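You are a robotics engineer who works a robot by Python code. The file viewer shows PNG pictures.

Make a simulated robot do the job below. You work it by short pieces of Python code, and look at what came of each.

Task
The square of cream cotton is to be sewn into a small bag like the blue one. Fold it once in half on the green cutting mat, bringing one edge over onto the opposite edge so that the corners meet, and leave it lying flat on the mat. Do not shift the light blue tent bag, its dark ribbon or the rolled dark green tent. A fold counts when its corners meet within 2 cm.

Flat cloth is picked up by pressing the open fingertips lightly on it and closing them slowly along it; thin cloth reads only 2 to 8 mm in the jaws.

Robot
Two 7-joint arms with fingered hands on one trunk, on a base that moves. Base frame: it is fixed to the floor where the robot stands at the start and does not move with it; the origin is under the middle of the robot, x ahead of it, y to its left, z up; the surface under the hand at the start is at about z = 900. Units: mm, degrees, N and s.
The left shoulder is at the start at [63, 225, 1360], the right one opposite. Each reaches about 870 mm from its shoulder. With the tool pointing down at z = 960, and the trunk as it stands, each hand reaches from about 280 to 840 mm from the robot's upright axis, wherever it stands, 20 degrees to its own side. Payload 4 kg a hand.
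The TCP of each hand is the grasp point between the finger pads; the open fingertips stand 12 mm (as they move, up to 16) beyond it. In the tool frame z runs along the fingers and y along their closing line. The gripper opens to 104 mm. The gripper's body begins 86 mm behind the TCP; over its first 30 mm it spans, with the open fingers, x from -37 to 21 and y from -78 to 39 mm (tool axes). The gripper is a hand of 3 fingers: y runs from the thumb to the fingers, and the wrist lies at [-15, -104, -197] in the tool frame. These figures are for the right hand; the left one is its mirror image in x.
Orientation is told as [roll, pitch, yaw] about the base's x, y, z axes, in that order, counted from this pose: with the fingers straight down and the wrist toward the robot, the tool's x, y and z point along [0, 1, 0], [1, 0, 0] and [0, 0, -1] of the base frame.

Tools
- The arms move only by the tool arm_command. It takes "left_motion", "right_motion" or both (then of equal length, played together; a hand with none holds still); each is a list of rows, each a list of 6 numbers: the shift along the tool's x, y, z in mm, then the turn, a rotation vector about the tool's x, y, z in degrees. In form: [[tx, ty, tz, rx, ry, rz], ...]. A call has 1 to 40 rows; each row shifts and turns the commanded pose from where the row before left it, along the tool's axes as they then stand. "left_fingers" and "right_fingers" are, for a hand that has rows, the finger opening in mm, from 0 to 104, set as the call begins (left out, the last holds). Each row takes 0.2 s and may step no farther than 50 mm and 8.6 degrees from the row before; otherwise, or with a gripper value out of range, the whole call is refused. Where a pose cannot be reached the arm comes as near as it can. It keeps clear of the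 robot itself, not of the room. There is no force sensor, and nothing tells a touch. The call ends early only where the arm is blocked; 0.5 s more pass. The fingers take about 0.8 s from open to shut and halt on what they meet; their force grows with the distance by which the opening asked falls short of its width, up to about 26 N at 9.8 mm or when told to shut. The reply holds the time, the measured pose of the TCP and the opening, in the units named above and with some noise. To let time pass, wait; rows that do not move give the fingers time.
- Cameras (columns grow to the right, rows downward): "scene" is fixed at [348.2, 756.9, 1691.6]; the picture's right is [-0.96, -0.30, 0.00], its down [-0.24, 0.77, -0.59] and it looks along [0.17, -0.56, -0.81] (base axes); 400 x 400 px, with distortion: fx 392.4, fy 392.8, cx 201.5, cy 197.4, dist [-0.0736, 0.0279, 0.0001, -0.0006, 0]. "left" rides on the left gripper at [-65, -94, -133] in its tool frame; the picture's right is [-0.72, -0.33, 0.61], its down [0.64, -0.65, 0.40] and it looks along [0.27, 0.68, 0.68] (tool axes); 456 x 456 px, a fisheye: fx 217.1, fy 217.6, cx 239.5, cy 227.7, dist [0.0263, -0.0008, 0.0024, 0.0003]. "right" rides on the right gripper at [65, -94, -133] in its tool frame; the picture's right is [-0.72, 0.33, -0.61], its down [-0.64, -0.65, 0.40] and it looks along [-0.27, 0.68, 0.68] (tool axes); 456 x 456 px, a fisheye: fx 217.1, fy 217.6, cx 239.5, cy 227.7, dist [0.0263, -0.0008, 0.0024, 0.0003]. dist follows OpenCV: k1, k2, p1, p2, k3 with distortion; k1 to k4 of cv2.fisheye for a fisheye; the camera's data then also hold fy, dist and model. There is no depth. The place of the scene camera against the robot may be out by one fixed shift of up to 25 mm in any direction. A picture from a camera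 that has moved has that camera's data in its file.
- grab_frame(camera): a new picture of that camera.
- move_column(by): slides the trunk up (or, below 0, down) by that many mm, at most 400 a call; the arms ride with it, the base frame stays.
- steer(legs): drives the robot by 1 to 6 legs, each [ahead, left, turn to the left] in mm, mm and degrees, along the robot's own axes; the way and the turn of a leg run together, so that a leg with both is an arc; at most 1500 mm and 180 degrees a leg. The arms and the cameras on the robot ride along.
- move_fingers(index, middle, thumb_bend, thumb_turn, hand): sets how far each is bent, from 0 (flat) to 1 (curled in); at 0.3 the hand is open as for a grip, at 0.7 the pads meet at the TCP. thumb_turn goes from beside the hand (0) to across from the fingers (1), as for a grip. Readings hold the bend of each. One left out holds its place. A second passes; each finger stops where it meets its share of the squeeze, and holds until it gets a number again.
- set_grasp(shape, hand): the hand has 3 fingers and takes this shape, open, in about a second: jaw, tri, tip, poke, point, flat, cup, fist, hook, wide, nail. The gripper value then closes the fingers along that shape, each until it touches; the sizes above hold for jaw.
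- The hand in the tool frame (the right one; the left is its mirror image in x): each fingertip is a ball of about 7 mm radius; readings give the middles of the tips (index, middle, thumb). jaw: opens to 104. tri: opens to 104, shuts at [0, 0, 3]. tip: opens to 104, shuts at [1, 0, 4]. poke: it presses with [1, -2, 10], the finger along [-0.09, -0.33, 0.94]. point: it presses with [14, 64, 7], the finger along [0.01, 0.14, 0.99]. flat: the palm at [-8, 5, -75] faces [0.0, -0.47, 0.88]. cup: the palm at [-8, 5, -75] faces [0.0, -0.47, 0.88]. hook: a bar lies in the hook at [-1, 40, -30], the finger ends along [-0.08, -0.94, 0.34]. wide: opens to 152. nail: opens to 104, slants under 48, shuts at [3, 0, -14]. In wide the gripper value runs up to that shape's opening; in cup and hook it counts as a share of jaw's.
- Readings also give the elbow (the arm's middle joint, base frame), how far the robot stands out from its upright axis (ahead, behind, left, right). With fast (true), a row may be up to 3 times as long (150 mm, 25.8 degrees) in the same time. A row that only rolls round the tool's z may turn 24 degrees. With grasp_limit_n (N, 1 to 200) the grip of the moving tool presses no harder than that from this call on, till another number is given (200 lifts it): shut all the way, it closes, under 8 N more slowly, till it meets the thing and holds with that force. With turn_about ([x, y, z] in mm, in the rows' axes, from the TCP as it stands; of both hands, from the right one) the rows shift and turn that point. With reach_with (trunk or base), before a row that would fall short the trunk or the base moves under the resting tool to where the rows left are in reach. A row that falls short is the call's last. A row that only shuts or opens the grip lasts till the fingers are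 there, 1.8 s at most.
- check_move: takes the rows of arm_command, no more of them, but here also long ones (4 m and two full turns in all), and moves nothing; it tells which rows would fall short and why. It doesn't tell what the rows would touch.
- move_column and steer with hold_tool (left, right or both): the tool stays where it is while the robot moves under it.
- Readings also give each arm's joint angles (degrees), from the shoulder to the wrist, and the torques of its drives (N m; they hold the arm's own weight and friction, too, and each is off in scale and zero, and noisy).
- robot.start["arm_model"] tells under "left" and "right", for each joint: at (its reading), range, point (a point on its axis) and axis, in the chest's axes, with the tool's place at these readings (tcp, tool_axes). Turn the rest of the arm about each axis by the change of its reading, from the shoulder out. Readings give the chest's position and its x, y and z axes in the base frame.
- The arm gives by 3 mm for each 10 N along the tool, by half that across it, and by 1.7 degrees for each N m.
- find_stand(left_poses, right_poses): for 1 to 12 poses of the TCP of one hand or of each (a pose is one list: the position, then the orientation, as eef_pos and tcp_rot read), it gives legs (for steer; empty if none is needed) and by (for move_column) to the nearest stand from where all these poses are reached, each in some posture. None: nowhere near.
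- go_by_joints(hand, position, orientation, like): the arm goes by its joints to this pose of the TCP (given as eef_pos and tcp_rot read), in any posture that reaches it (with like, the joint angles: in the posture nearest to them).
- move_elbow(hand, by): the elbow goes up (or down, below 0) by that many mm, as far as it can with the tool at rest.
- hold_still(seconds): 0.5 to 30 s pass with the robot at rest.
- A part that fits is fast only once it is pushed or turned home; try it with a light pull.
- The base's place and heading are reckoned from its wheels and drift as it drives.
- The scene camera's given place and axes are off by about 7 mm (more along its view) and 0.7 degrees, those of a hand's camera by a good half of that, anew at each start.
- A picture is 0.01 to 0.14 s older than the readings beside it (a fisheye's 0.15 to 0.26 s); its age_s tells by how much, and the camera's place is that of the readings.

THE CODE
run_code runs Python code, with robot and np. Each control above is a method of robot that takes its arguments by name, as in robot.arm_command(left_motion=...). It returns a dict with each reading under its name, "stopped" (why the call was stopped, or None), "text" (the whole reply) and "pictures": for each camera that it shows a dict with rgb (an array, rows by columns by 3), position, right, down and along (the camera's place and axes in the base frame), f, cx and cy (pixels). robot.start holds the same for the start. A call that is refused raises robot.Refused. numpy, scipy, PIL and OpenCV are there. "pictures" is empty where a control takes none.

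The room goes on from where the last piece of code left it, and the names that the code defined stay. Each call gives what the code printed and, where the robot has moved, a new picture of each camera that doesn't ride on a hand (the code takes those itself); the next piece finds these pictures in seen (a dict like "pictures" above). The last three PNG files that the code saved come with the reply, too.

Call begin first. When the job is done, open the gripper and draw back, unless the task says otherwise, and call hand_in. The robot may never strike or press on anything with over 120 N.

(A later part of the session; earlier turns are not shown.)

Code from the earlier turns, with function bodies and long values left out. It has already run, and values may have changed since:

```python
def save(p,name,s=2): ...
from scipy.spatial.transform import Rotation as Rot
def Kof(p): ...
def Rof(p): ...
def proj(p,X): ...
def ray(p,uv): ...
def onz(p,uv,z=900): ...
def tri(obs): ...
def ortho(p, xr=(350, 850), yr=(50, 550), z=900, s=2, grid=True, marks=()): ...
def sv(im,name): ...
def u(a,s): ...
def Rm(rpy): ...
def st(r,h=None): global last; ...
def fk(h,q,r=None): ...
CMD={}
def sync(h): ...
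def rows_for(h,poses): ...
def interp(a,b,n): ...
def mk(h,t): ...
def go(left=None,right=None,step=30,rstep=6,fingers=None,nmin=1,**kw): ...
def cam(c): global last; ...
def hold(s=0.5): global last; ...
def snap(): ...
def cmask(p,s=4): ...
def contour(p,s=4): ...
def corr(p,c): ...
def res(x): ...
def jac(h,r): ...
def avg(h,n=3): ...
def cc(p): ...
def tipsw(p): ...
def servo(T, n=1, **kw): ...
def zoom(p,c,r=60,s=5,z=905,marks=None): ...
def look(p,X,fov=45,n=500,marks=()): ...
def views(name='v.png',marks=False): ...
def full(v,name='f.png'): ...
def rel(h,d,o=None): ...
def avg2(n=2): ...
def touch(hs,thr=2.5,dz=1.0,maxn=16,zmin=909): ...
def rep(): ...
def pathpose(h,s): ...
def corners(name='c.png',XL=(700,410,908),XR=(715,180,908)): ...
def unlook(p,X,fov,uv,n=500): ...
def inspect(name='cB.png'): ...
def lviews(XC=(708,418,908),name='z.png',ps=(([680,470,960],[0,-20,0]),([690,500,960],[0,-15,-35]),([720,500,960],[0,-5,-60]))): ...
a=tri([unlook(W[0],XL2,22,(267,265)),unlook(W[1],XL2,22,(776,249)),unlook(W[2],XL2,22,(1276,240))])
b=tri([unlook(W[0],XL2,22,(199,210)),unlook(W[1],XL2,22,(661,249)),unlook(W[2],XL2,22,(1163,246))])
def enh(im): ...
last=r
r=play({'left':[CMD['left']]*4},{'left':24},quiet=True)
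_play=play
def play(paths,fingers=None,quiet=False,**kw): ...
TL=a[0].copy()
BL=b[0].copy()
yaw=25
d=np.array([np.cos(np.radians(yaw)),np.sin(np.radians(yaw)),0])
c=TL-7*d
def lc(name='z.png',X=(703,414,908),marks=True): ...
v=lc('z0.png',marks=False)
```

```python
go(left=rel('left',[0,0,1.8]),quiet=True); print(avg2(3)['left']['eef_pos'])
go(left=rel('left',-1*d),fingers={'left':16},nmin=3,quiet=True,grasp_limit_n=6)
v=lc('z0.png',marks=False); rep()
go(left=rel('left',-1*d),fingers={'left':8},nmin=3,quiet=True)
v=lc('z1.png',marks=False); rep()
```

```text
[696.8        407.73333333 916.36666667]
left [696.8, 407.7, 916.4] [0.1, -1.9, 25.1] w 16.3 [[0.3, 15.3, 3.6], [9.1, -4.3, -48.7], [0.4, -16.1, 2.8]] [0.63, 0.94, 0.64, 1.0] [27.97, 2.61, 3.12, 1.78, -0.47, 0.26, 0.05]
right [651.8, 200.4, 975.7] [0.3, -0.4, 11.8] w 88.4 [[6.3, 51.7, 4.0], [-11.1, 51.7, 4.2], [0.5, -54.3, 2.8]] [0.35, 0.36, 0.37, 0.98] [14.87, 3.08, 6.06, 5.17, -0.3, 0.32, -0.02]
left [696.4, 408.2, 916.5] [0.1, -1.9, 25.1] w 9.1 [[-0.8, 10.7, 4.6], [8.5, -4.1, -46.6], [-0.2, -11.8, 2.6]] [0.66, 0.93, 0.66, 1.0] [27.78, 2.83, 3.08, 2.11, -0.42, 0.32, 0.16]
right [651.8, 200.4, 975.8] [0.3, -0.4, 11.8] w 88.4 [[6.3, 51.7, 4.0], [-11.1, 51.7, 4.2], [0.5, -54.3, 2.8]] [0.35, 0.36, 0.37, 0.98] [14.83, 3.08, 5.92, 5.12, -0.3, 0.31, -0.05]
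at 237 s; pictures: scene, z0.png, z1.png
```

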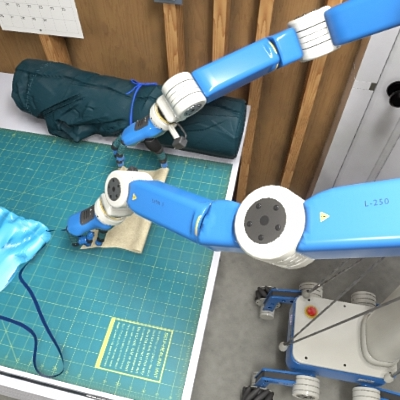

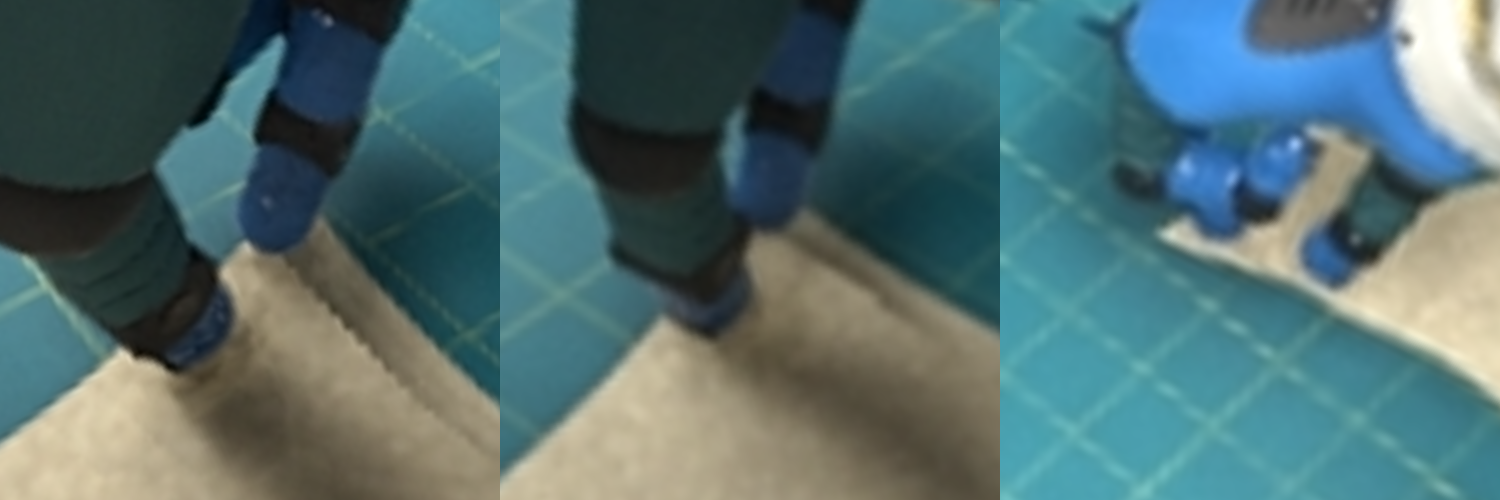

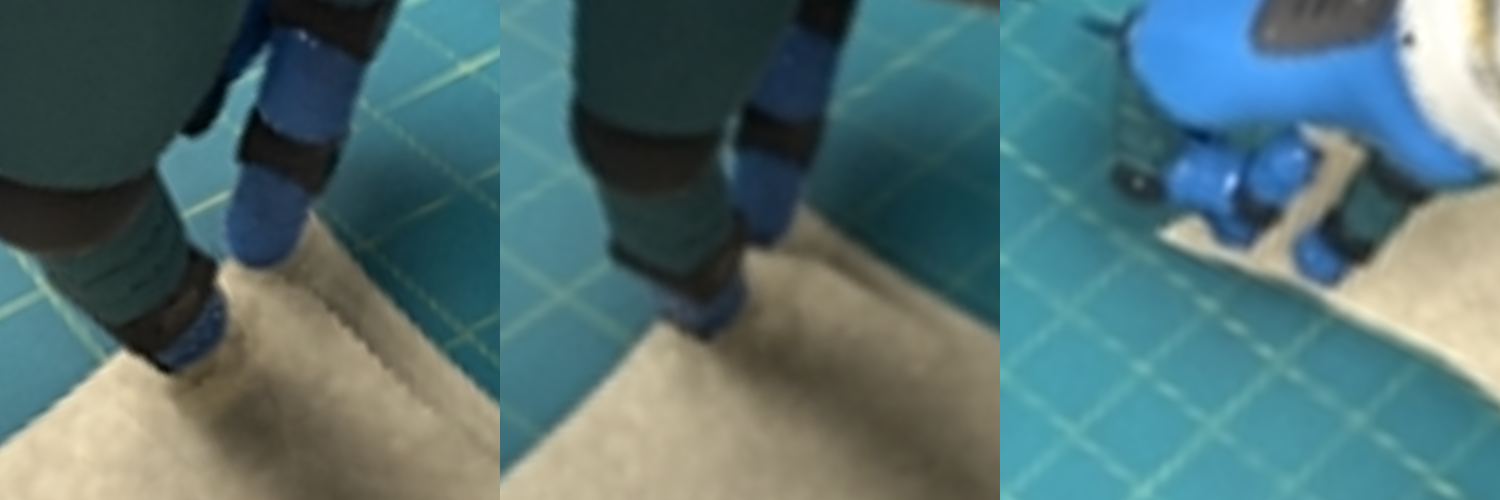

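```python
vv=v
go(left=rel('left',-5*d),step=1.5,quiet=True); rep()
v=snap()
X=(697,409,909)
sv(np.vstack([np.hstack([look(w['left'],X,14,600),look(w['right'],X,10,600)]) for w in (vv,v)]),'z.png')
```

```text
left [691.5, 405.6, 916.7] [0.1, -1.9, 25.1] w 9.1 [[-0.8, 10.7, 4.6], [8.5, -4.1, -46.6], [-0.2, -11.8, 2.6]] [0.66, 0.93, 0.66, 1.0] [26.8, 3.21, 3.24, 2.28, -0.56, 0.2, 0.12]
right [651.8, 200.4, 975.8] [0.3, -0.4, 11.8] w 88.4 [[6.3, 51.7, 4.0], [-11.1, 51.7, 4.2], [0.5, -54.3, 2.8]] [0.35, 0.36, 0.37, 0.98] [14.88, 2.95, 6.04, 5.18, -0.32, 0.31, -0.05]
at 238 s; pictures: scene, z.png
```

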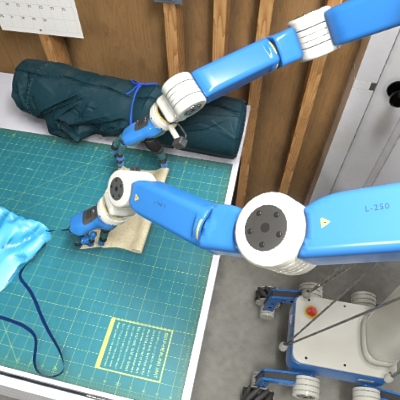

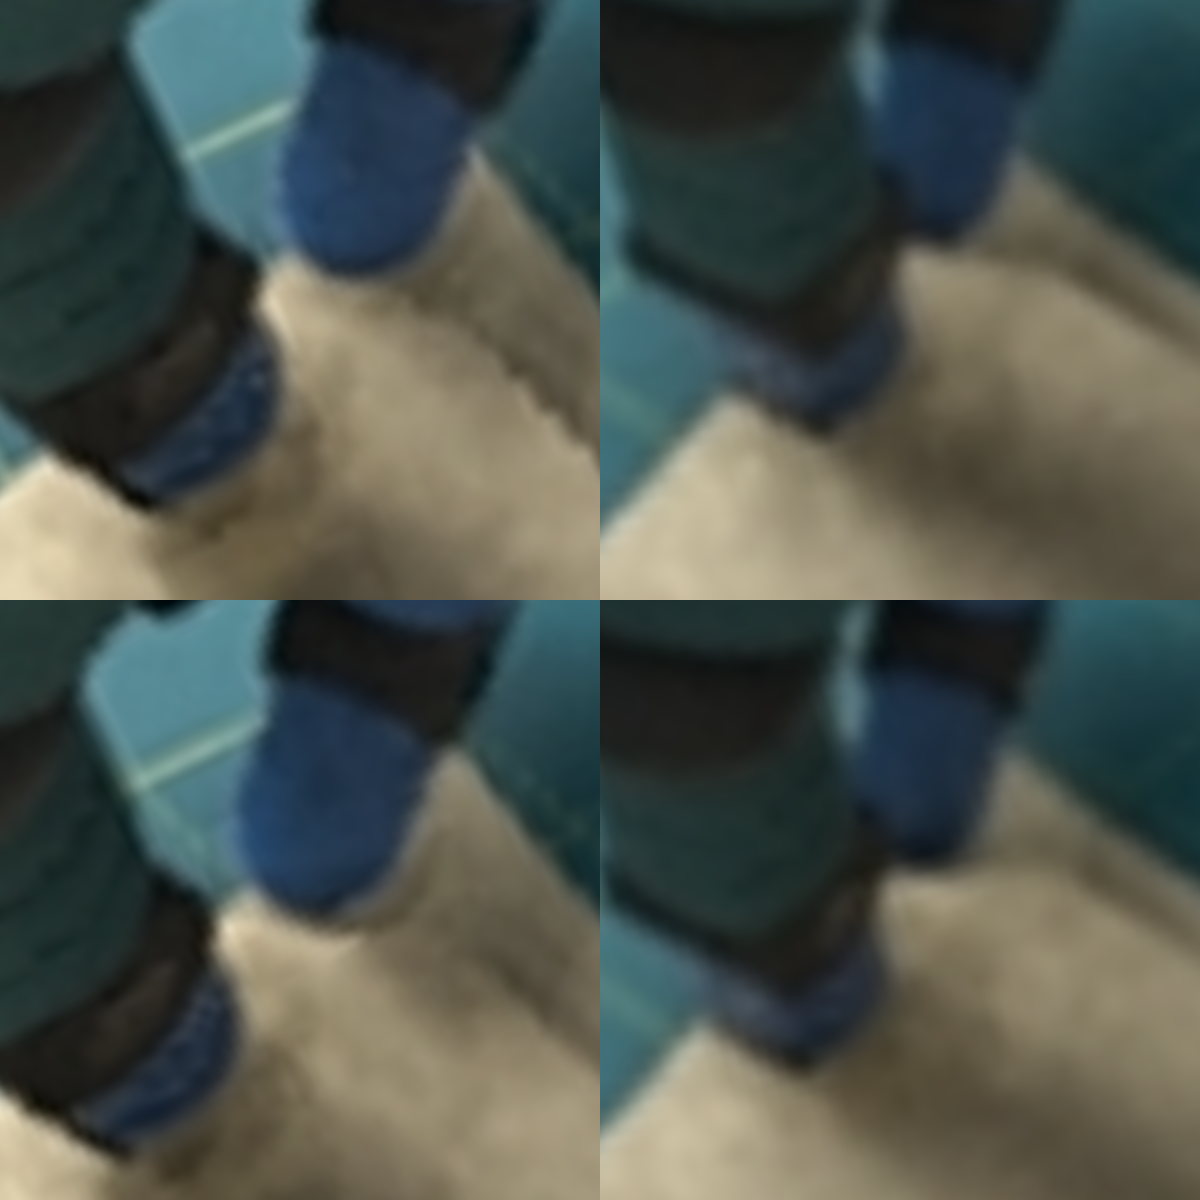

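```python
go(left=rel('left',[0,0,0]),fingers={'left':0},nmin=6,quiet=True); rep()
vv=snap()
go(left=rel('left',[0,0,10]),step=2.5,quiet=True); rep()
v=lc('z1.png',marks=False)
X=(697,409,912)
sv(np.vstack([np.hstack([look(w['left'],X,16,600),look(w['right'],X,12,600)]) for w in (vv,v)]),'z.png')
```

```text
left [691.5, 405.4, 916.8] [0.1, -1.9, 25.1] w 0.1 [[-2.9, 0.1, 2.3], [9.3, -3.8, -54.6], [1.7, -6.2, 4.0]] [0.71, 0.98, 0.7, 1.0] [27.32, 2.96, 3.32, 2.1, -0.44, 0.24, 0.1]
right [651.7, 200.4, 975.8] [0.3, -0.4, 11.8] w 88.4 [[6.3, 51.7, 4.0], [-11.1, 51.7, 4.2], [0.5, -54.3, 2.8]] [0.35, 0.36, 0.37, 0.98] [14.93, 3.14, 6.1, 5.14, -0.29, 0.31, -0.04]
left [690.9, 407.3, 925.8] [0.1, -1.9, 25.1] w 0.1 [[-2.1, 2.0, 3.5], [8.3, -3.3, -55.3], [0.4, -6.7, 3.9]] [0.7, 0.98, 0.7, 1.0] [27.26, 2.75, 3.6, 1.65, -0.43, 0.28, 0.09]
right [651.7, 200.5, 975.8] [0.3, -0.4, 11.8] w 88.4 [[6.3, 51.7, 4.0], [-11.1, 51.7, 4.2], [0.5, -54.3, 2.8]] [0.35, 0.36, 0.37, 0.98] [14.85, 3.32, 5.98, 5.1, -0.31, 0.32, -0.06]
at 241 s; pictures: scene, z1.png, z.png
```

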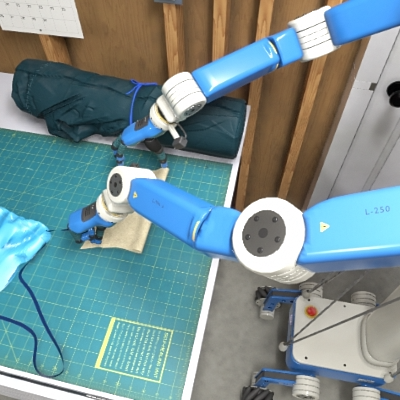

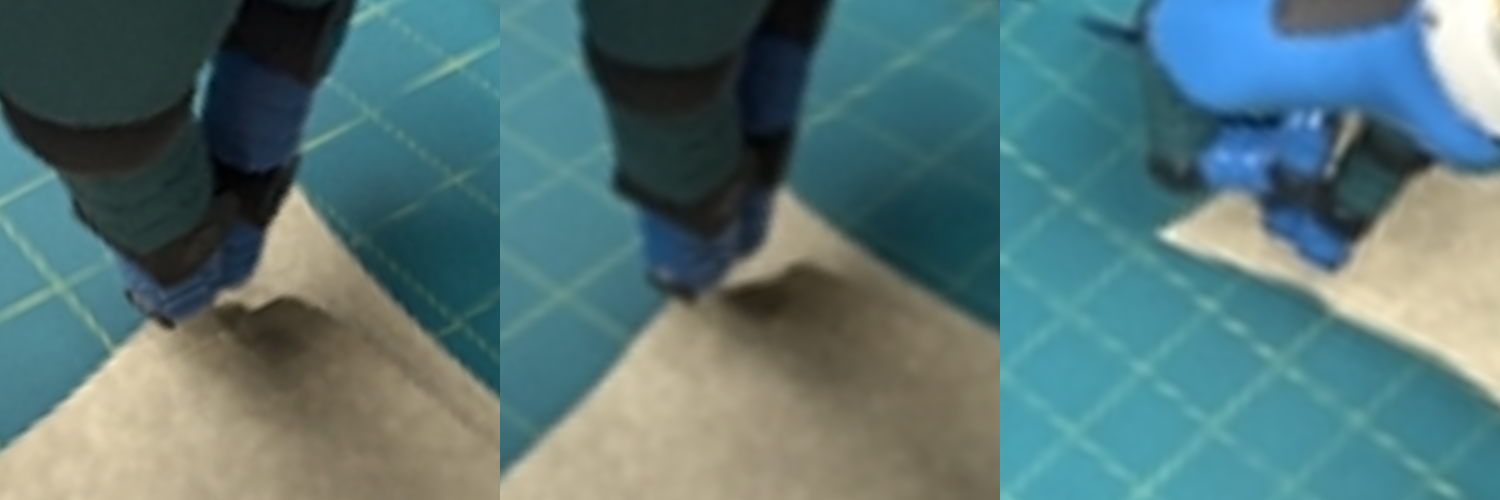

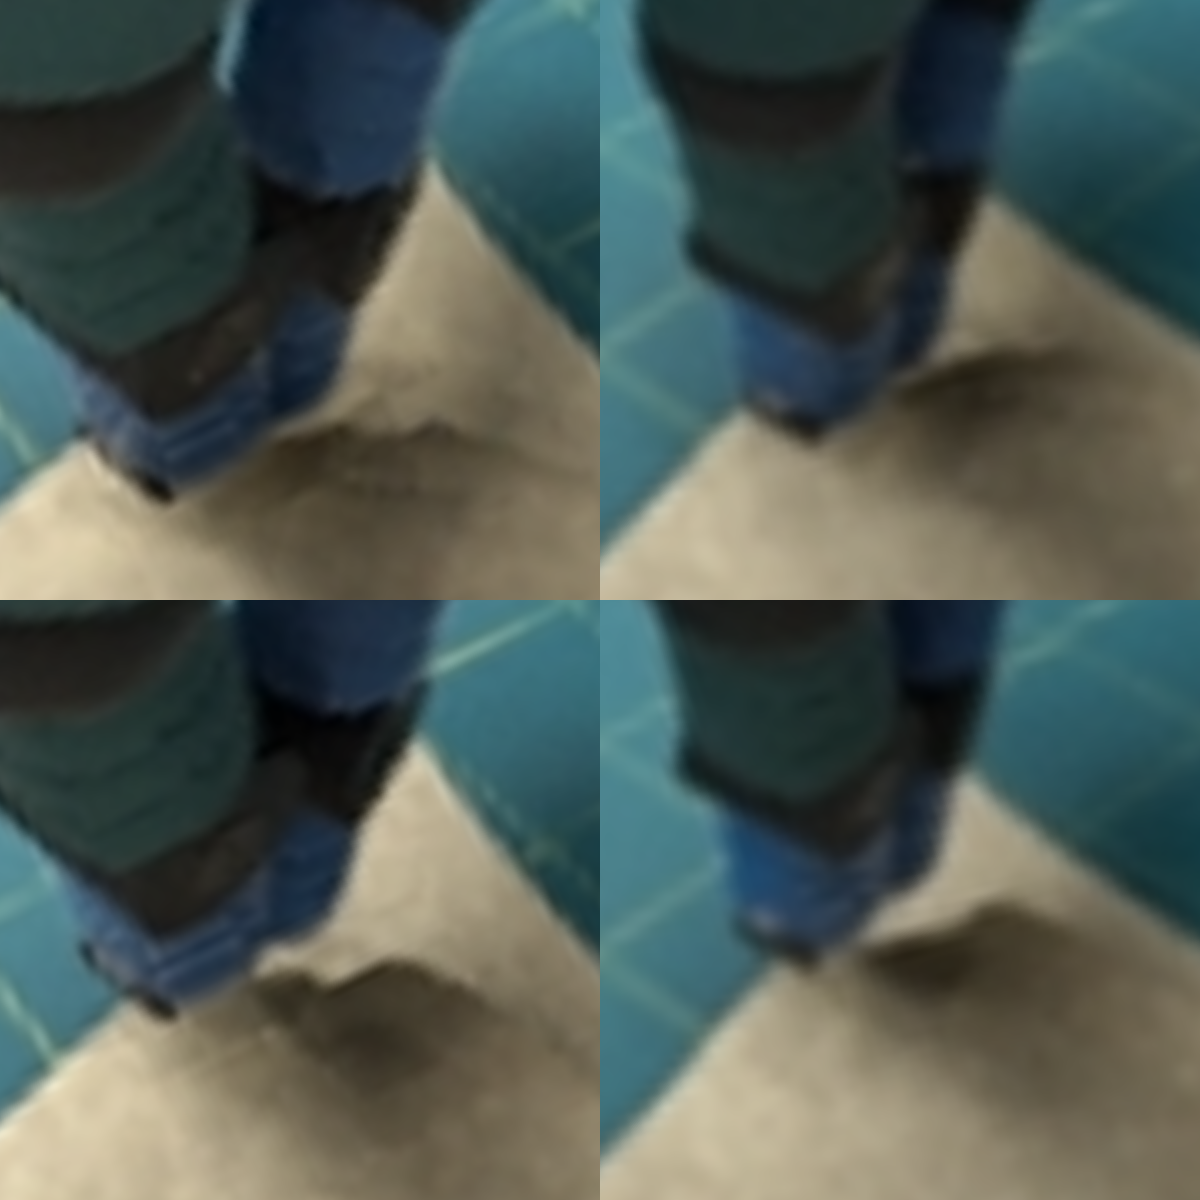

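```python
go(left=rel('left',[9,6,8]),step=2.5,quiet=True); rep()
v=lc('z1.png',marks=False)
X=(697,409,915)
sv(np.hstack([look(v['left'],X,28,700),look(v['right'],X,20,700)]),'z.png')
```

```text
left [700.8, 411.9, 933.4] [0.1, -1.9, 25.1] w 0.1 [[-2.1, 2.0, 3.5], [9.2, -4.4, -47.5], [1.1, -8.3, 4.5]] [0.7, 0.93, 0.7, 1.0] [27.84, 3.06, 3.54, 1.81, -0.45, 0.32, 0.08]
right [651.8, 200.4, 975.7] [0.3, -0.4, 11.8] w 88.4 [[6.3, 51.7, 4.0], [-11.1, 51.7, 4.2], [0.5, -54.3, 2.8]] [0.35, 0.36, 0.37, 0.98] [14.87, 3.11, 6.02, 5.09, -0.28, 0.32, -0.06]
at 245 s; pictures: scene, z1.png, z.png
```

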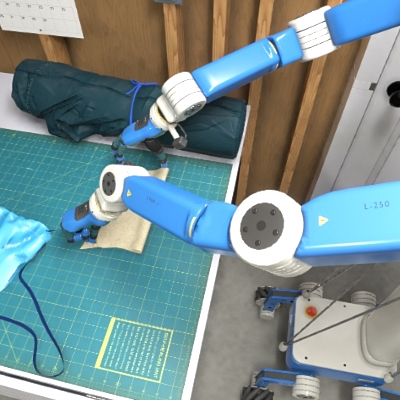

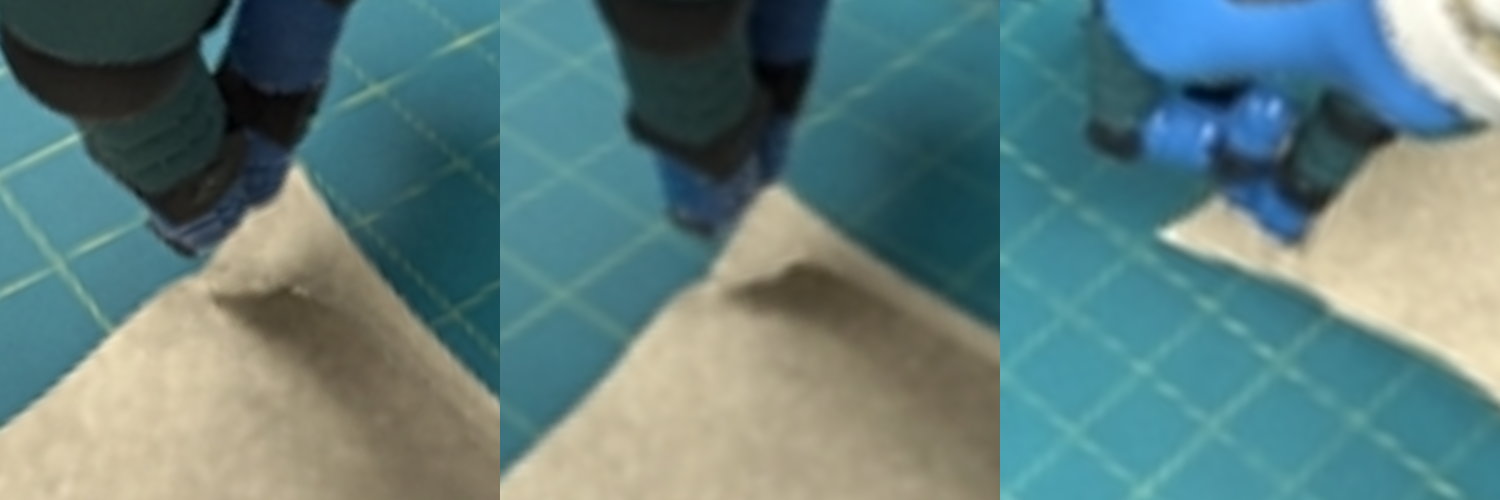

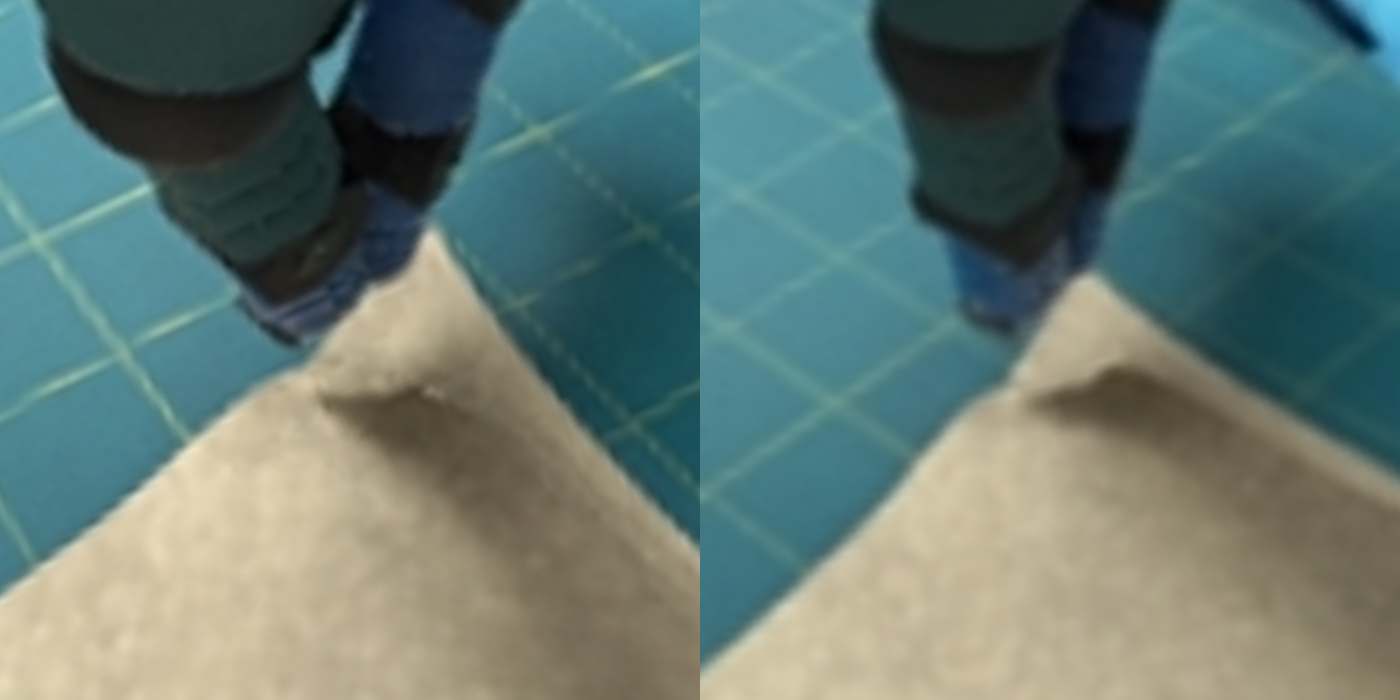

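```python
go(left=rel('left',[0,0,27]),step=8,quiet=True)
go(right=([560,160,1040],[0,0,8]),quiet=True)
XL2=(700,412,908)
PS=(([690,465,960],[0,-15,10]),([690,490,955],[0,-20,-25]),([680,500,955],[0,-15,-48]))
W=lviews(XL2,ps=PS)
```

```text
at 258 s; pictures: scene, z.png
```

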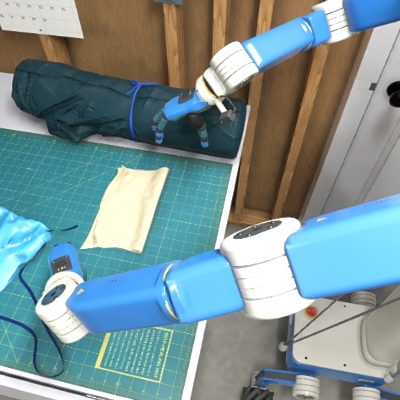

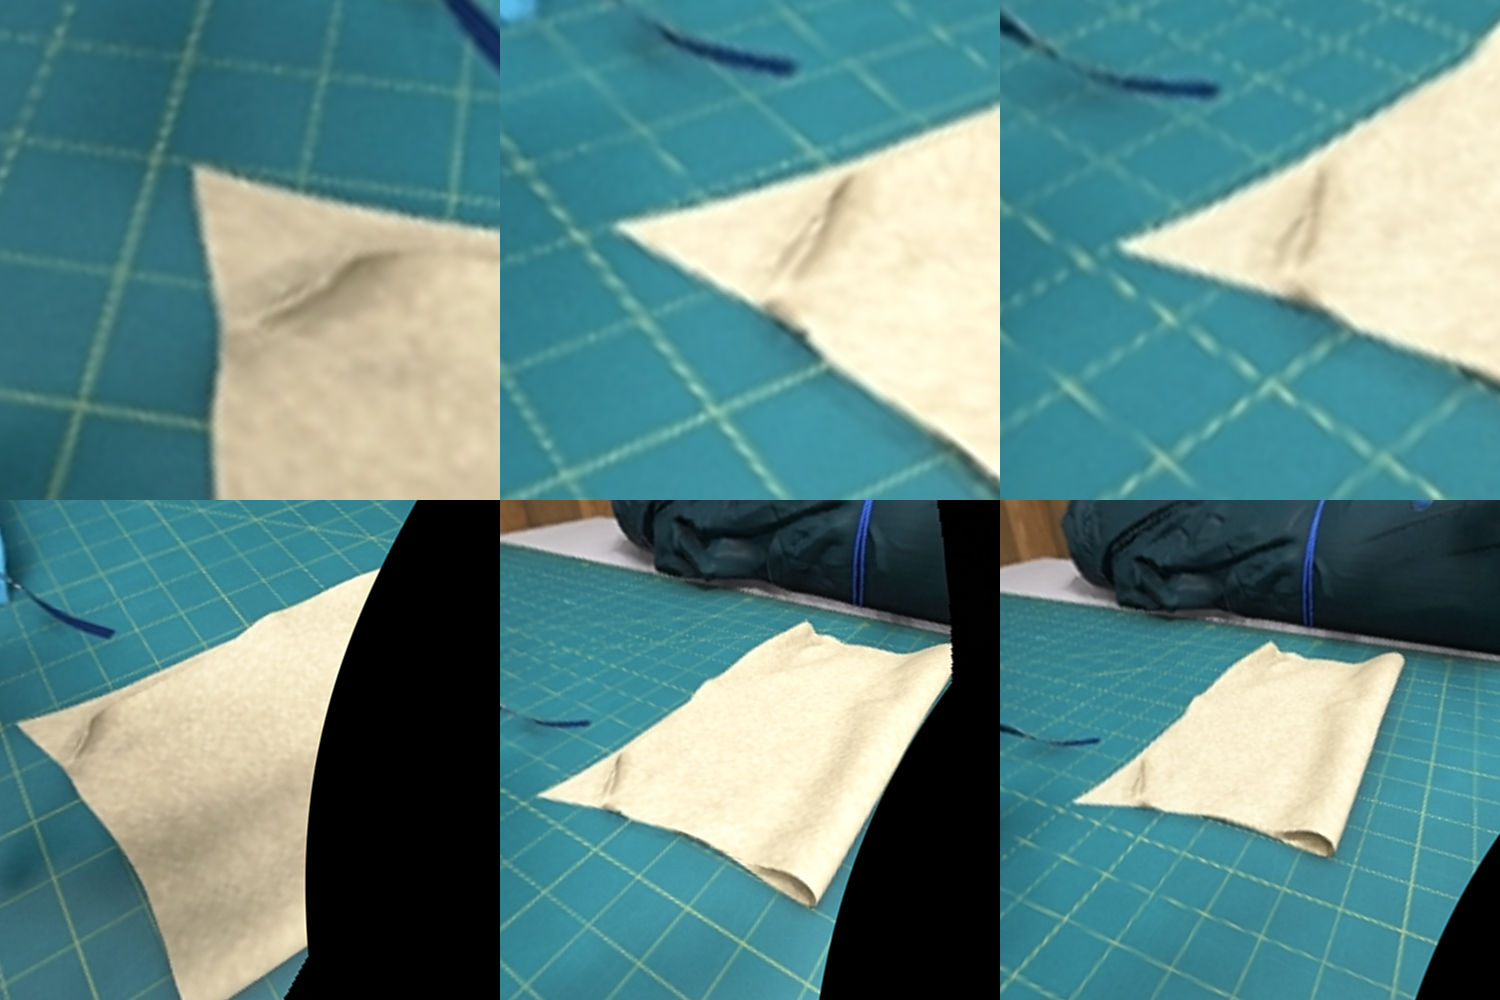

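```python
go(left=([700,470,975],[0,0,0]),step=20,fingers={'left':40},quiet=True)
go(left=([745,470,965],[0,22,0]),step=20,fingers={'left':40},quiet=True); hold(1)
W.append(snap()['left']); print(W[-1]['position'],last['left_joint angles'])
def enh2(im):
    g=im.astype(float); m=g[...,0]>120; lo,hi=np.percentile(g[...,0][m],[1,99.5])
    y=np.clip((g[...,0]-lo+10)/(hi-lo+10),0,1)*255
    return np.dstack([y,y,y]).astype(np.uint8)
X=(698,403,908)
sv(np.vstack([np.hstack([look(p,X,15,380) for p in W]),np.hstack([enh2(look(p,X,15,380)) for p in W])]),'z.png')
```

```text
t: 263.8
left_eef_pos: [717.8, 471.5, 971.0]
left_tcp_rot: [-0.5, 7.0, 0.1]
left_gripper_width: 39.5
left_shape: tip
left_bend: [0.54, 0.93, 0.56, 1.0]
left_fingertips: [[0.2, 27.0, 4.0], [9.6, -3.9, -47.3], [-0.1, -28.3, 3.3]]
left_joint angles: [68.0, 15.4, -85.2, 14.1, 93.9, -36.0, 6.9]
left_join
Traceback (most recent call last):
  File "code37", line 3, in <module>
    go(left=([745,470,965],[0,22,0]),step=20,fingers={'left':40},quiet=True); hold(1)
    ~~^^^^^^^^^^^^^^^^^^^^^^^^^^^^^^^^^^^^^^^^^^^^^^^^^^^^^^^^^^^^^^^^^^^^^^
  File "code5", line 32, in go
    return play({h:interp(CMD[h],t,n) for h,t in T.items()},fingers,**kw)
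  File "code30", line 8, in play
    print(r['text'][:300]); sync(h); raise RuntimeError(f'{h} off by {e:.1f} mm {ea:.1f} deg')
                                     ^^^^^^^^^^^^^^^^^^^^^^^^^^^^^^^^^^^^^^^^^^^^^^^^^^^^^^^^^
RuntimeError: left off by 27.9 mm 15.0 deg
at 264 s; pictures: scene
```

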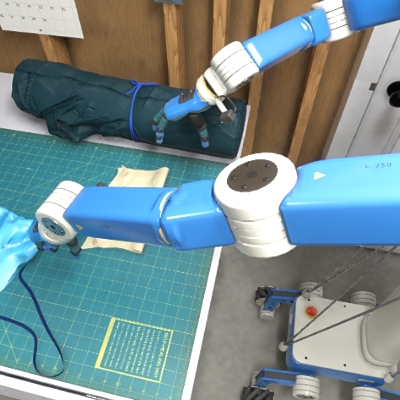

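```python
hold(1); print(last['chest position'],last['robot x, y, heading'],last['trunk travel left (down, up)'],last['left_joint angles'],last['left_elbow'],last['right_elbow'])
W.append(snap()['left']); print(W[-1]['position'])
def enh2(im):
    g=im.astype(float); m=g[...,0]>120; lo,hi=np.percentile(g[...,0][m],[1,99.5])
    y=np.clip((g[...,0]-lo+10)/(hi-lo+10),0,1)*255
    return np.dstack([y,y,y]).astype(np.uint8)
X=(698,403,908)
sv(np.vstack([np.hstack([look(p,X,15,380) for p in W]),np.hstack([enh2(look(p,X,15,380)) for p in W])]),'z.png')
```

```text
[-19.1, 228.3, 1418.6] [-20.3, 228.2, 5.6] [-834.0, 106.0] [68.0, 15.4, -85.3, 14.1, 93.8, -36.0, 7.0] [340.2, 480.3, 1308.5] [283.4, -139.5, 1226.6]
[ 641.9  406.6 1113.4]
at 265 s; pictures: scene, z.png
```

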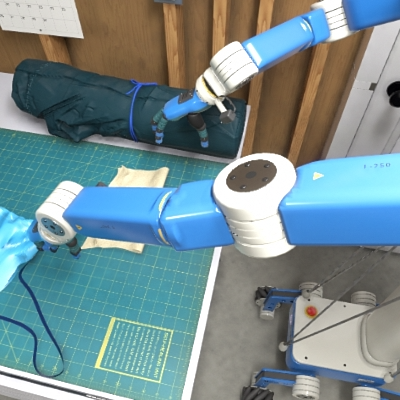

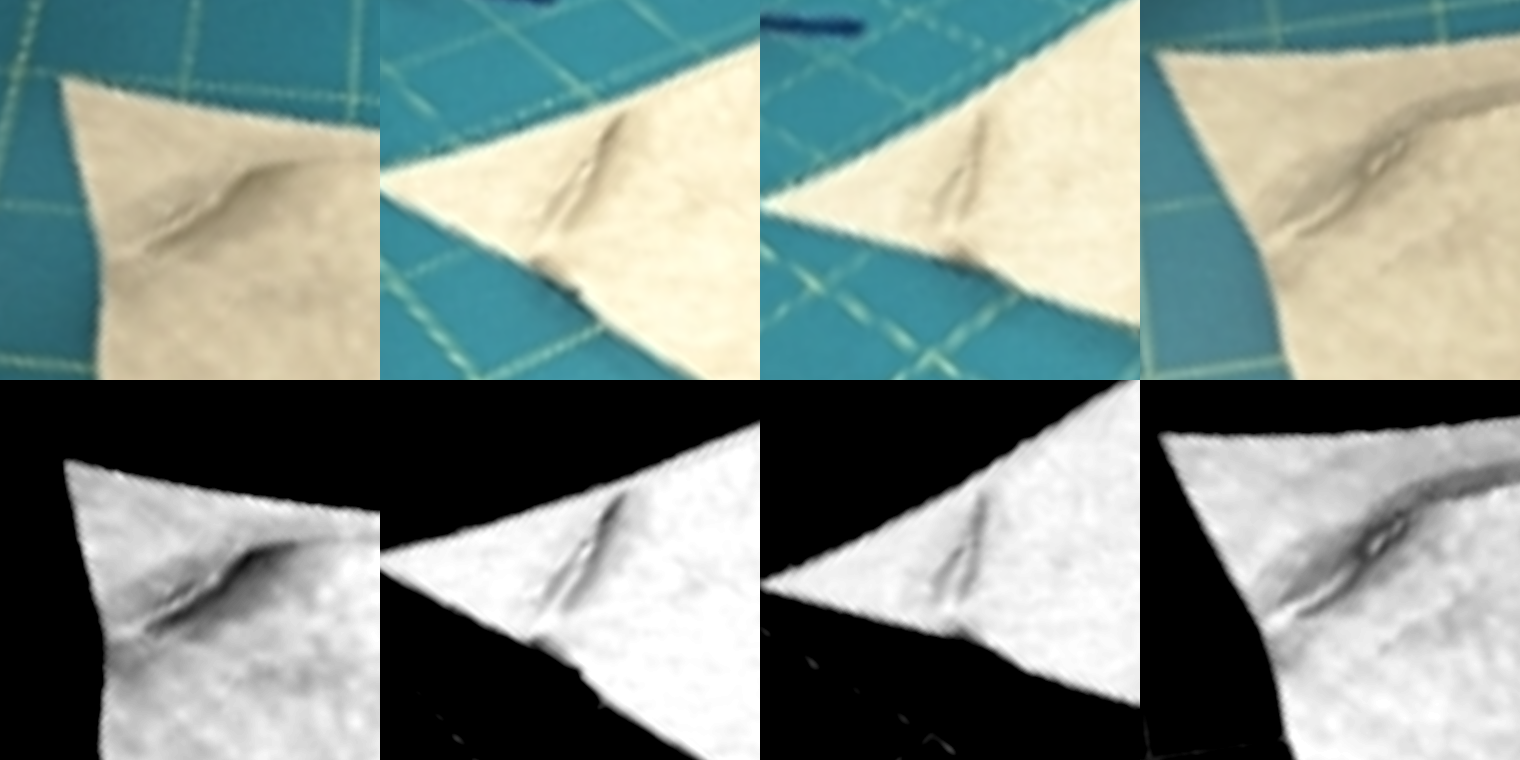

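```python
go(left=([620,500,1010],[0,0,5]),step=20,quiet=True)
r=robot.move_column(by=-60,hold_tool='both'); st(r); sync('left'); sync('right')
go(right=([690,290,975],[0,-35,45]),step=20,fingers={'right':90}); print(last['right_elbow']); hold(1)
U=[snap()['right']]; print(U[-1]['position'])
go(right=([720,320,955],[0,-45,60]),step=20); print(last['right_elbow']); hold(1)
U.append(snap()['right']); print(U[-1]['position'])
sv(np.vstack([np.hstack([look(p,X,22,600) for p in U]),np.hstack([enh2(look(p,X,22,600)) for p in U])]),'z.png')
```

```text
t 268.4 stopped None
  left [619.4, 496.9, 1011.9] [-0.3, 0.2, 5.2] w 39.5 q [77.3, 56.5, -98.6, 89.8, 49.8, -41.3, 75.2]
  right [562.8, 162.0, 1041.1] [0.4, -0.4, 7.8] w 88.4 q [38.3, 42.6, -44.6, 110.8, 27.4, -80.4, 56.7]
  right t 271.7 [687.9, 288.8, 972.5] [-0.2, -34.6, 45.4] err [-2.1 -1.2 -2.5] w 88.4
[330.0, -68.1, 1179.1]
[ 535.6  228.9 1028.4]
  right t 274.1 [718.2, 317.5, 954.1] [0.0, -43.8, 59.2] err [-1.8 -2.5 -0.9] w 88.4
[351.8, 70.7, 1198.0]
[580.1 214.  985.2]
at 275 s; pictures: scene, z.png
```

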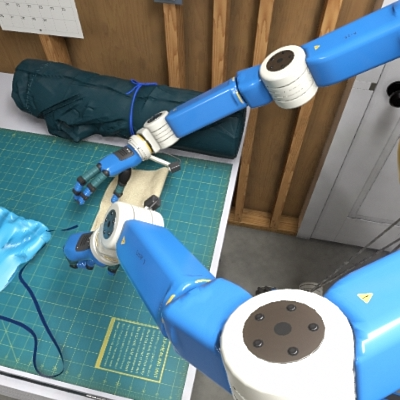

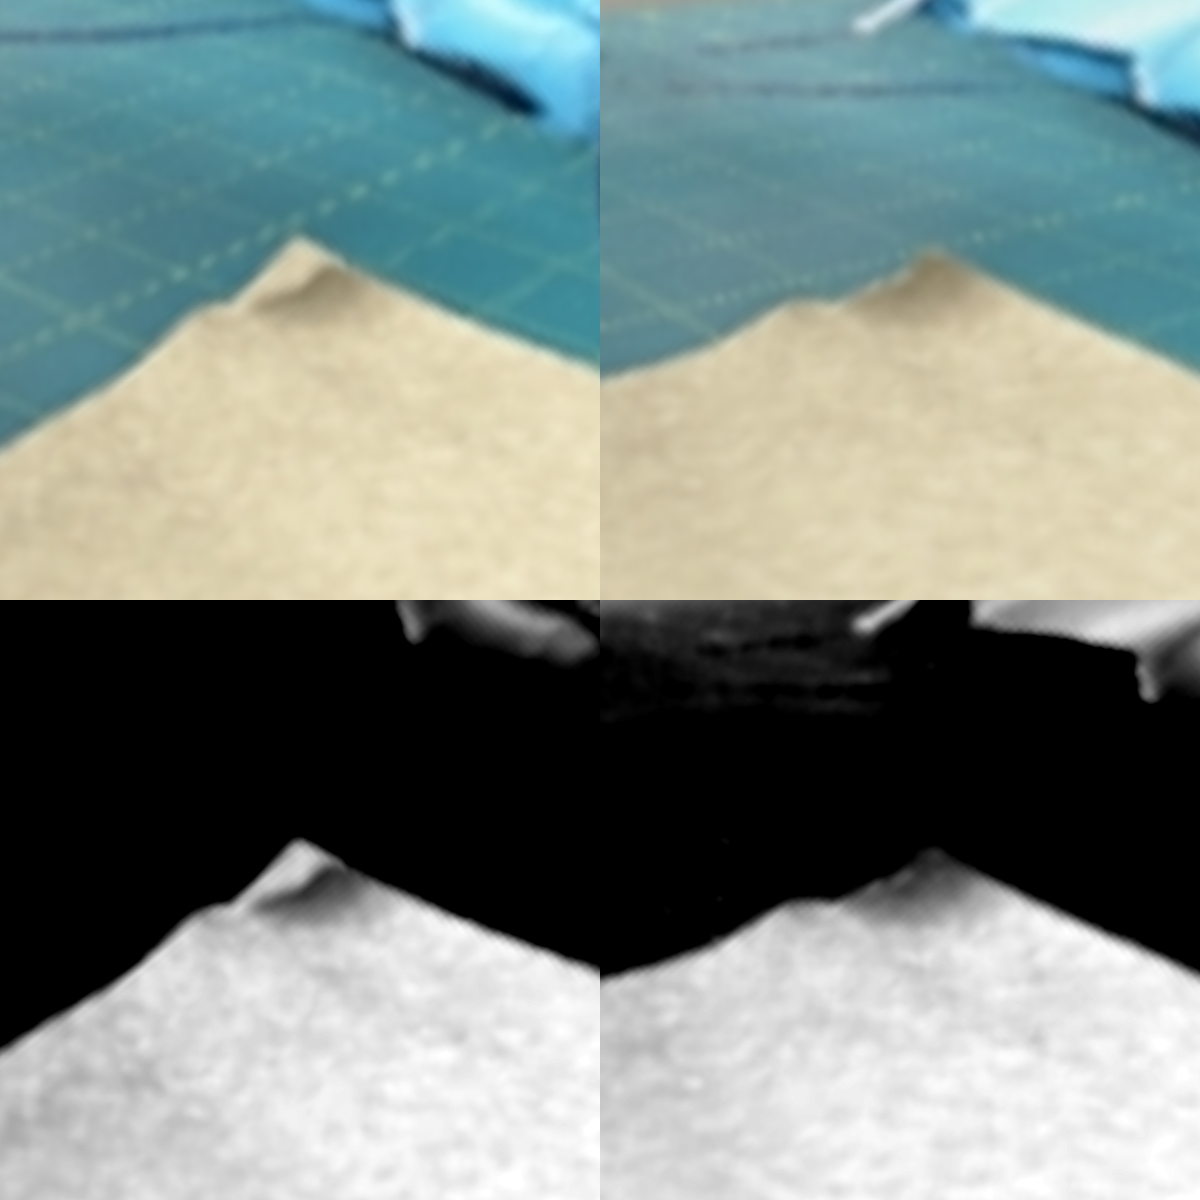

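```python
pk=tri([unlook(U[0],X,22,(330,263),600),unlook(U[1],X,22,(335,250),600),unlook(W[0],X,15,(250,168),380),unlook(W[3],X,15,(275,130),380)]); print(pk)
go(right=([690,290,985],[0,-25,40]),step=20,quiet=True)
go(right=([560,130,1090],[0,0,8]),step=25,quiet=True)
def chk(h,T):
    r=robot.check_move(**{h+'_motion':rows_for(h,[mk(h,t) for t in T])}); print(r['text'][:700])
chk('left',[([680,460,1000],[0,0,50]),([730,440,975],[0,0,100])])
print(last['left_joint angles'],last['left_elbow'])
```

```text
(array([698.81617609, 393.6022322 , 918.22721719]), [np.float64(1.9709814727179167), np.float64(0.5542674984531148), np.float64(2.983945402665983), np.float64(5.104280936835661)])
t: 279.3
left_eef_pos: [617.8, 498.8, 1012.2]
left_tcp_rot: [-0.2, 0.2, 5.2]
left_gripper_width: 39.5
left_shape: tip
left_bend: [0.54, 0.93, 0.56, 1.0]
left_fingertips: [[0.2, 27.0, 4.0], [9.6, -3.9, -47.3], [-0.1, -28.3, 3.3]]
left_joint angles: [77.6, 56.8, -98.5, 90.2, 50.1, -41.5, 75.0]
left_jo
Traceback (most recent call last):
  File "code40", line 4, in <module>
    go(right=([560,130,1090],[0,0,8]),step=25,quiet=True)
    ~~^^^^^^^^^^^^^^^^^^^^^^^^^^^^^^^^^^^^^^^^^^^^^^^^^^^
  File "code5", line 32, in go
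    return play({h:interp(CMD[h],t,n) for h,t in T.items()},fingers,**kw)
  File "code30", line 8, in play
    print(r['text'][:300]); sync(h); raise RuntimeError(f'{h} off by {e:.1f} mm {ea:.1f} deg')
                                     ^^^^^^^^^^^^^^^^^^^^^^^^^^^^^^^^^^^^^^^^^^^^^^^^^^^^^^^^^
RuntimeError: right off by 10.6 mm 1.3 deg
at 279 s; pictures: scene
```

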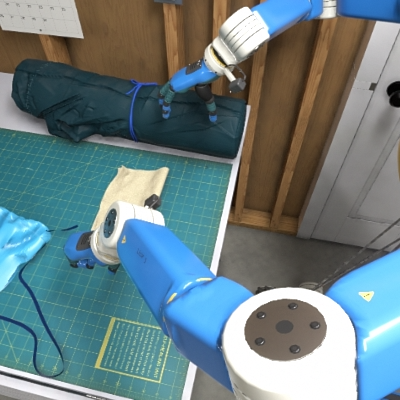

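```python
st(hold())
r=robot.go_by_joints(hand='left',position=[640,470,1030],orientation=[0,0,20],like=[35,25,-35,85,15,-70,45]); st(r,'left')
a_=avg2(3)
for h in CMD: CMD[h]=(a_[h]['eef_pos'],Rm(a_[h]['tcp_rot']))
def chk(h,T):
    r=robot.check_move(**{h+'_motion':rows_for(h,[mk(h,t) for t in T])}); print(r['text'][:700])
chk('left',[([680,460,1000],[0,0,50]),([725,440,975],[0,0,95])])
```

```text
t 279.8 stopped None
  left [617.9, 498.9, 1011.8] [-0.3, 0.2, 5.2] w 39.5 q [77.6, 56.8, -98.5, 90.2, 50.1, -41.5, 75.1]
  right [552.9, 130.8, 1094.5] [-0.7, 0.5, 7.0] w 88.4 q [47.3, 54.5, -48.7, 117.6, 39.3, -82.0, 62.8]
t 282.4 stopped None
  left [640.8, 470.2, 1030.5] [0.0, -0.1, 20.1] w 39.5 q [40.2, 27.6, -28.5, 85.0, 15.8, -81.5, 48.2]
left hand would fall short: row 2 (row 2: the arm is stretched; short by 29.0 mm and 23.0 degrees; no clear posture reaches the last pose from here; it does with the base 100.0 mm ahead and 0.0 to the left and the trunk moved by -150.0; with reach_with the robot looks for a place from which the rows are in reach)
left fingertips at the last pose, as now bent (base frame): [[722.0, 467.0, 970.0], [715.0, 435.0, 1021.0], [726.0, 412.0, 971.0]]
at 284 s; pictures: scene
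```

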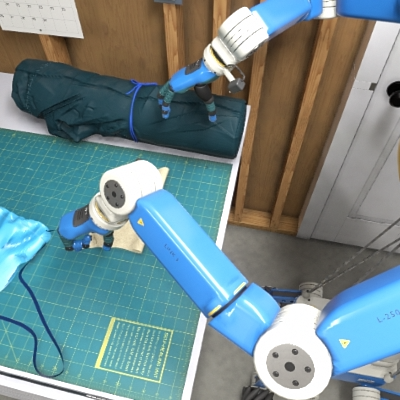

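```python
print(tri([unlook(U[0],X,22,(330,263),600),unlook(U[1],X,22,(335,250),600),unlook(W[0],X,15,(250,168),380)]))
print(tri([unlook(U[0],X,22,(330,263),600),unlook(W[0],X,15,(250,168),380),unlook(W[1],X,15,(243,115),380),unlook(W[2],X,15,(224,118),380)]))
print('mid',tri([unlook(U[0],X,22,(290,290),600),unlook(W[0],X,15,(205,203),380),unlook(W[1],X,15,(203,175),380),unlook(W[2],X,15,(210,165),380),unlook(W[3],X,15,(235,165),380)]))
yaw=20; d=np.array([np.cos(np.radians(yaw)),np.sin(np.radians(yaw)),0])
go(left=([697,389,965],[0,-2,yaw]),right=([650,200,985],[0,0,12]),step=20,fingers={'left':30})
go(left=([697,389,935],None),step=10)
servo({'left':[697,389,926]}); hold(); rep()
def lz(name='z.png',X=(699,397,912),marks=()):
    v=snap(); sv(np.hstack([look(v['left'],X,26,700,marks=marks),look(v['right'],X,19,700,marks=marks)]),name); return v
v=lz(); print(tipsw(v['left']).round(1))
```

```text
(array([697.19133719, 394.36776473, 918.02594664]), [np.float64(0.4892146994013897), np.float64(1.3806321887262392), np.float64(1.4091191273129233)])
(array([696.94869202, 394.52690308, 918.88166336]), [np.float64(0.3363732319884437), np.float64(1.7341843938527353), np.float64(0.9398898557005779), np.float64(1.3067320612898707)])
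mid (array([696.62464657, 399.79491182, 911.4868958 ]), [np.float64(2.856604348983856), np.float64(2.494623730749538), np.float64(1.5864318599284604), np.float64(0.8773040916574945), np.float64(5.000394676757426)])
  left t 287.2 [695.5, 390.1, 965.1] [0.2, -1.7, 20.0] err [-1.5  1.1  0.1] w 31.2
  right t 287.2 [651.9, 199.5, 987.1] [-0.1, 0.2, 12.4] err [ 1.9 -0.5  2.1] w 88.4
  left t 288.3 [696.2, 389.3, 933.8] [0.3, -1.7, 20.0] err [-0.8  0.3 -1.2] w 31.2
left [697.3, 388.6, 926.8] [0.2, -1.7, 20.0] w 31.2 [[-0.5, 21.2, 3.9], [9.6, -3.9, -47.3], [0.0, -23.4, 3.4]] [0.58, 0.93, 0.58, 1.0] [26.77, 2.19, 3.44, 3.55, -0.46, 0.44, 0.12]
right [651.5, 199.5, 986.7] [-0.1, 0.2, 12.4] w 88.4 [[6.3, 51.7, 4.0], [-11.1, 51.7, 4.2], [0.5, -54.3, 2.8]] [0.35, 0.36, 0.37, 0.98] [15.52, 4.2, 7.24, 4.11, -0.36, 0.3, -0.05]
[[717.5 395.4 923.5]
 [689.1 395.7 974. ]
 [675.4 380.6 922.7]]
at 291 s; pictures: scene, z.png
```

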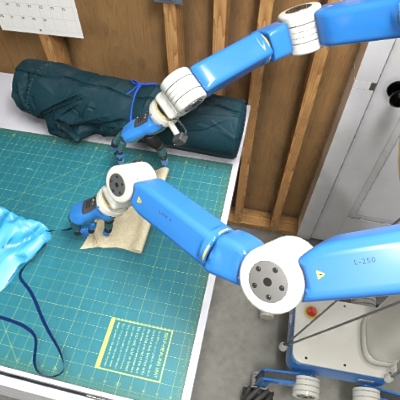

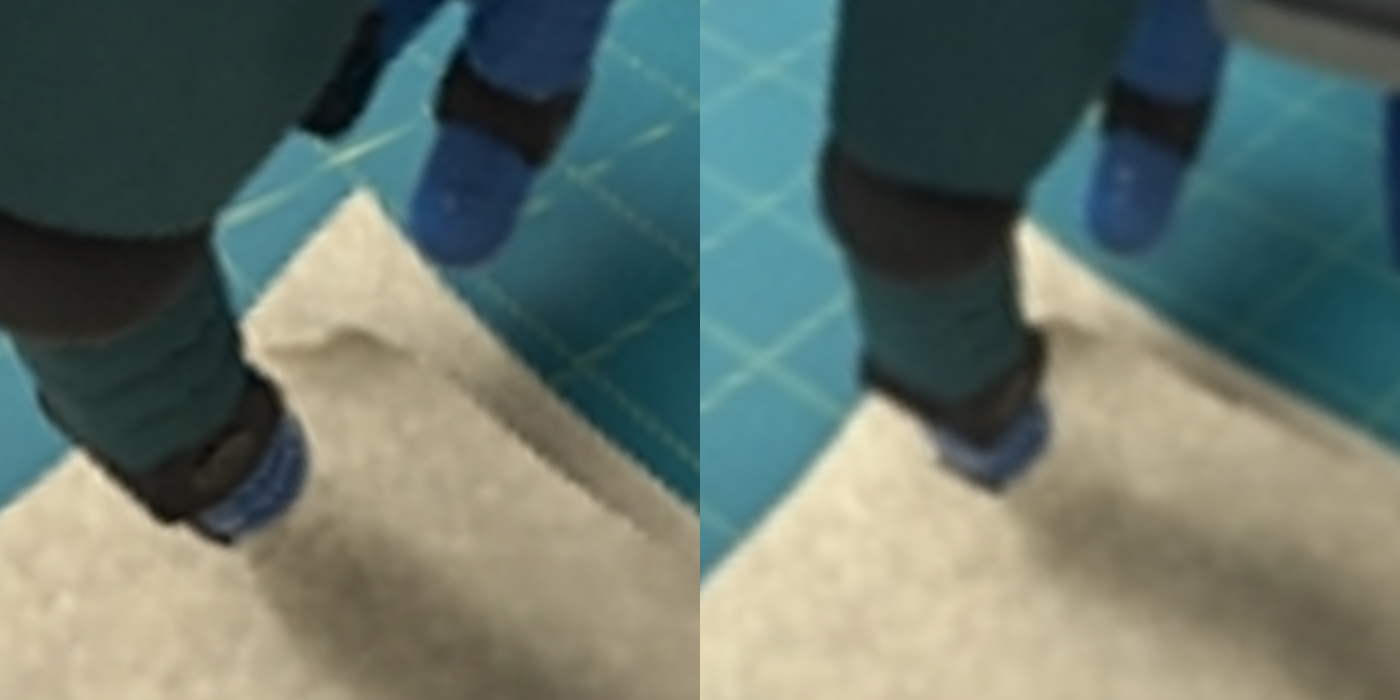

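```python
go(left=rel('left',[-4,1.5,-6]),step=3,quiet=True)
servo({'left':[693,390,917.5]}); print(avg2(3)['left']['eef_pos'])
go(left=rel('left',-9*d+[0,0,-0.7]),step=1.5,quiet=True); rep()
v=lz('z0.png')
go(left=rel('left',-9*d),step=1.5,quiet=True); rep()
v=lz('z1.png')
```

```text
[692.6        390.06666667 916.4       ]
left [684.8, 386.7, 915.7] [0.2, -1.7, 20.0] w 31.2 [[-0.5, 21.2, 3.9], [9.6, -3.9, -47.3], [0.0, -23.4, 3.4]] [0.58, 0.93, 0.58, 1.0] [25.79, 1.39, 3.62, 3.97, -0.55, 0.36, 0.11]
right [651.5, 199.5, 986.7] [-0.1, 0.2, 12.4] w 88.4 [[6.3, 51.7, 4.0], [-11.1, 51.7, 4.2], [0.5, -54.3, 2.8]] [0.35, 0.36, 0.37, 0.98] [15.5, 4.06, 7.12, 4.16, -0.35, 0.26, -0.05]
left [675.4, 384.9, 916.9] [0.2, -1.7, 20.0] w 31.2 [[-0.5, 21.2, 3.9], [9.6, -3.9, -47.3], [0.0, -23.4, 3.4]] [0.58, 0.93, 0.58, 1.0] [25.08, 1.49, 3.47, 3.89, -0.61, 0.37, 0.1]
right [651.6, 199.5, 986.7] [-0.1, 0.2, 12.4] w 88.4 [[6.3, 51.7, 4.0], [-11.1, 51.7, 4.2], [0.5, -54.3, 2.8]] [0.35, 0.36, 0.37, 0.98] [15.5, 4.07, 7.12, 4.22, -0.35, 0.25, -0.05]
at 299 s; pictures: scene, z0.png, z1.png
```

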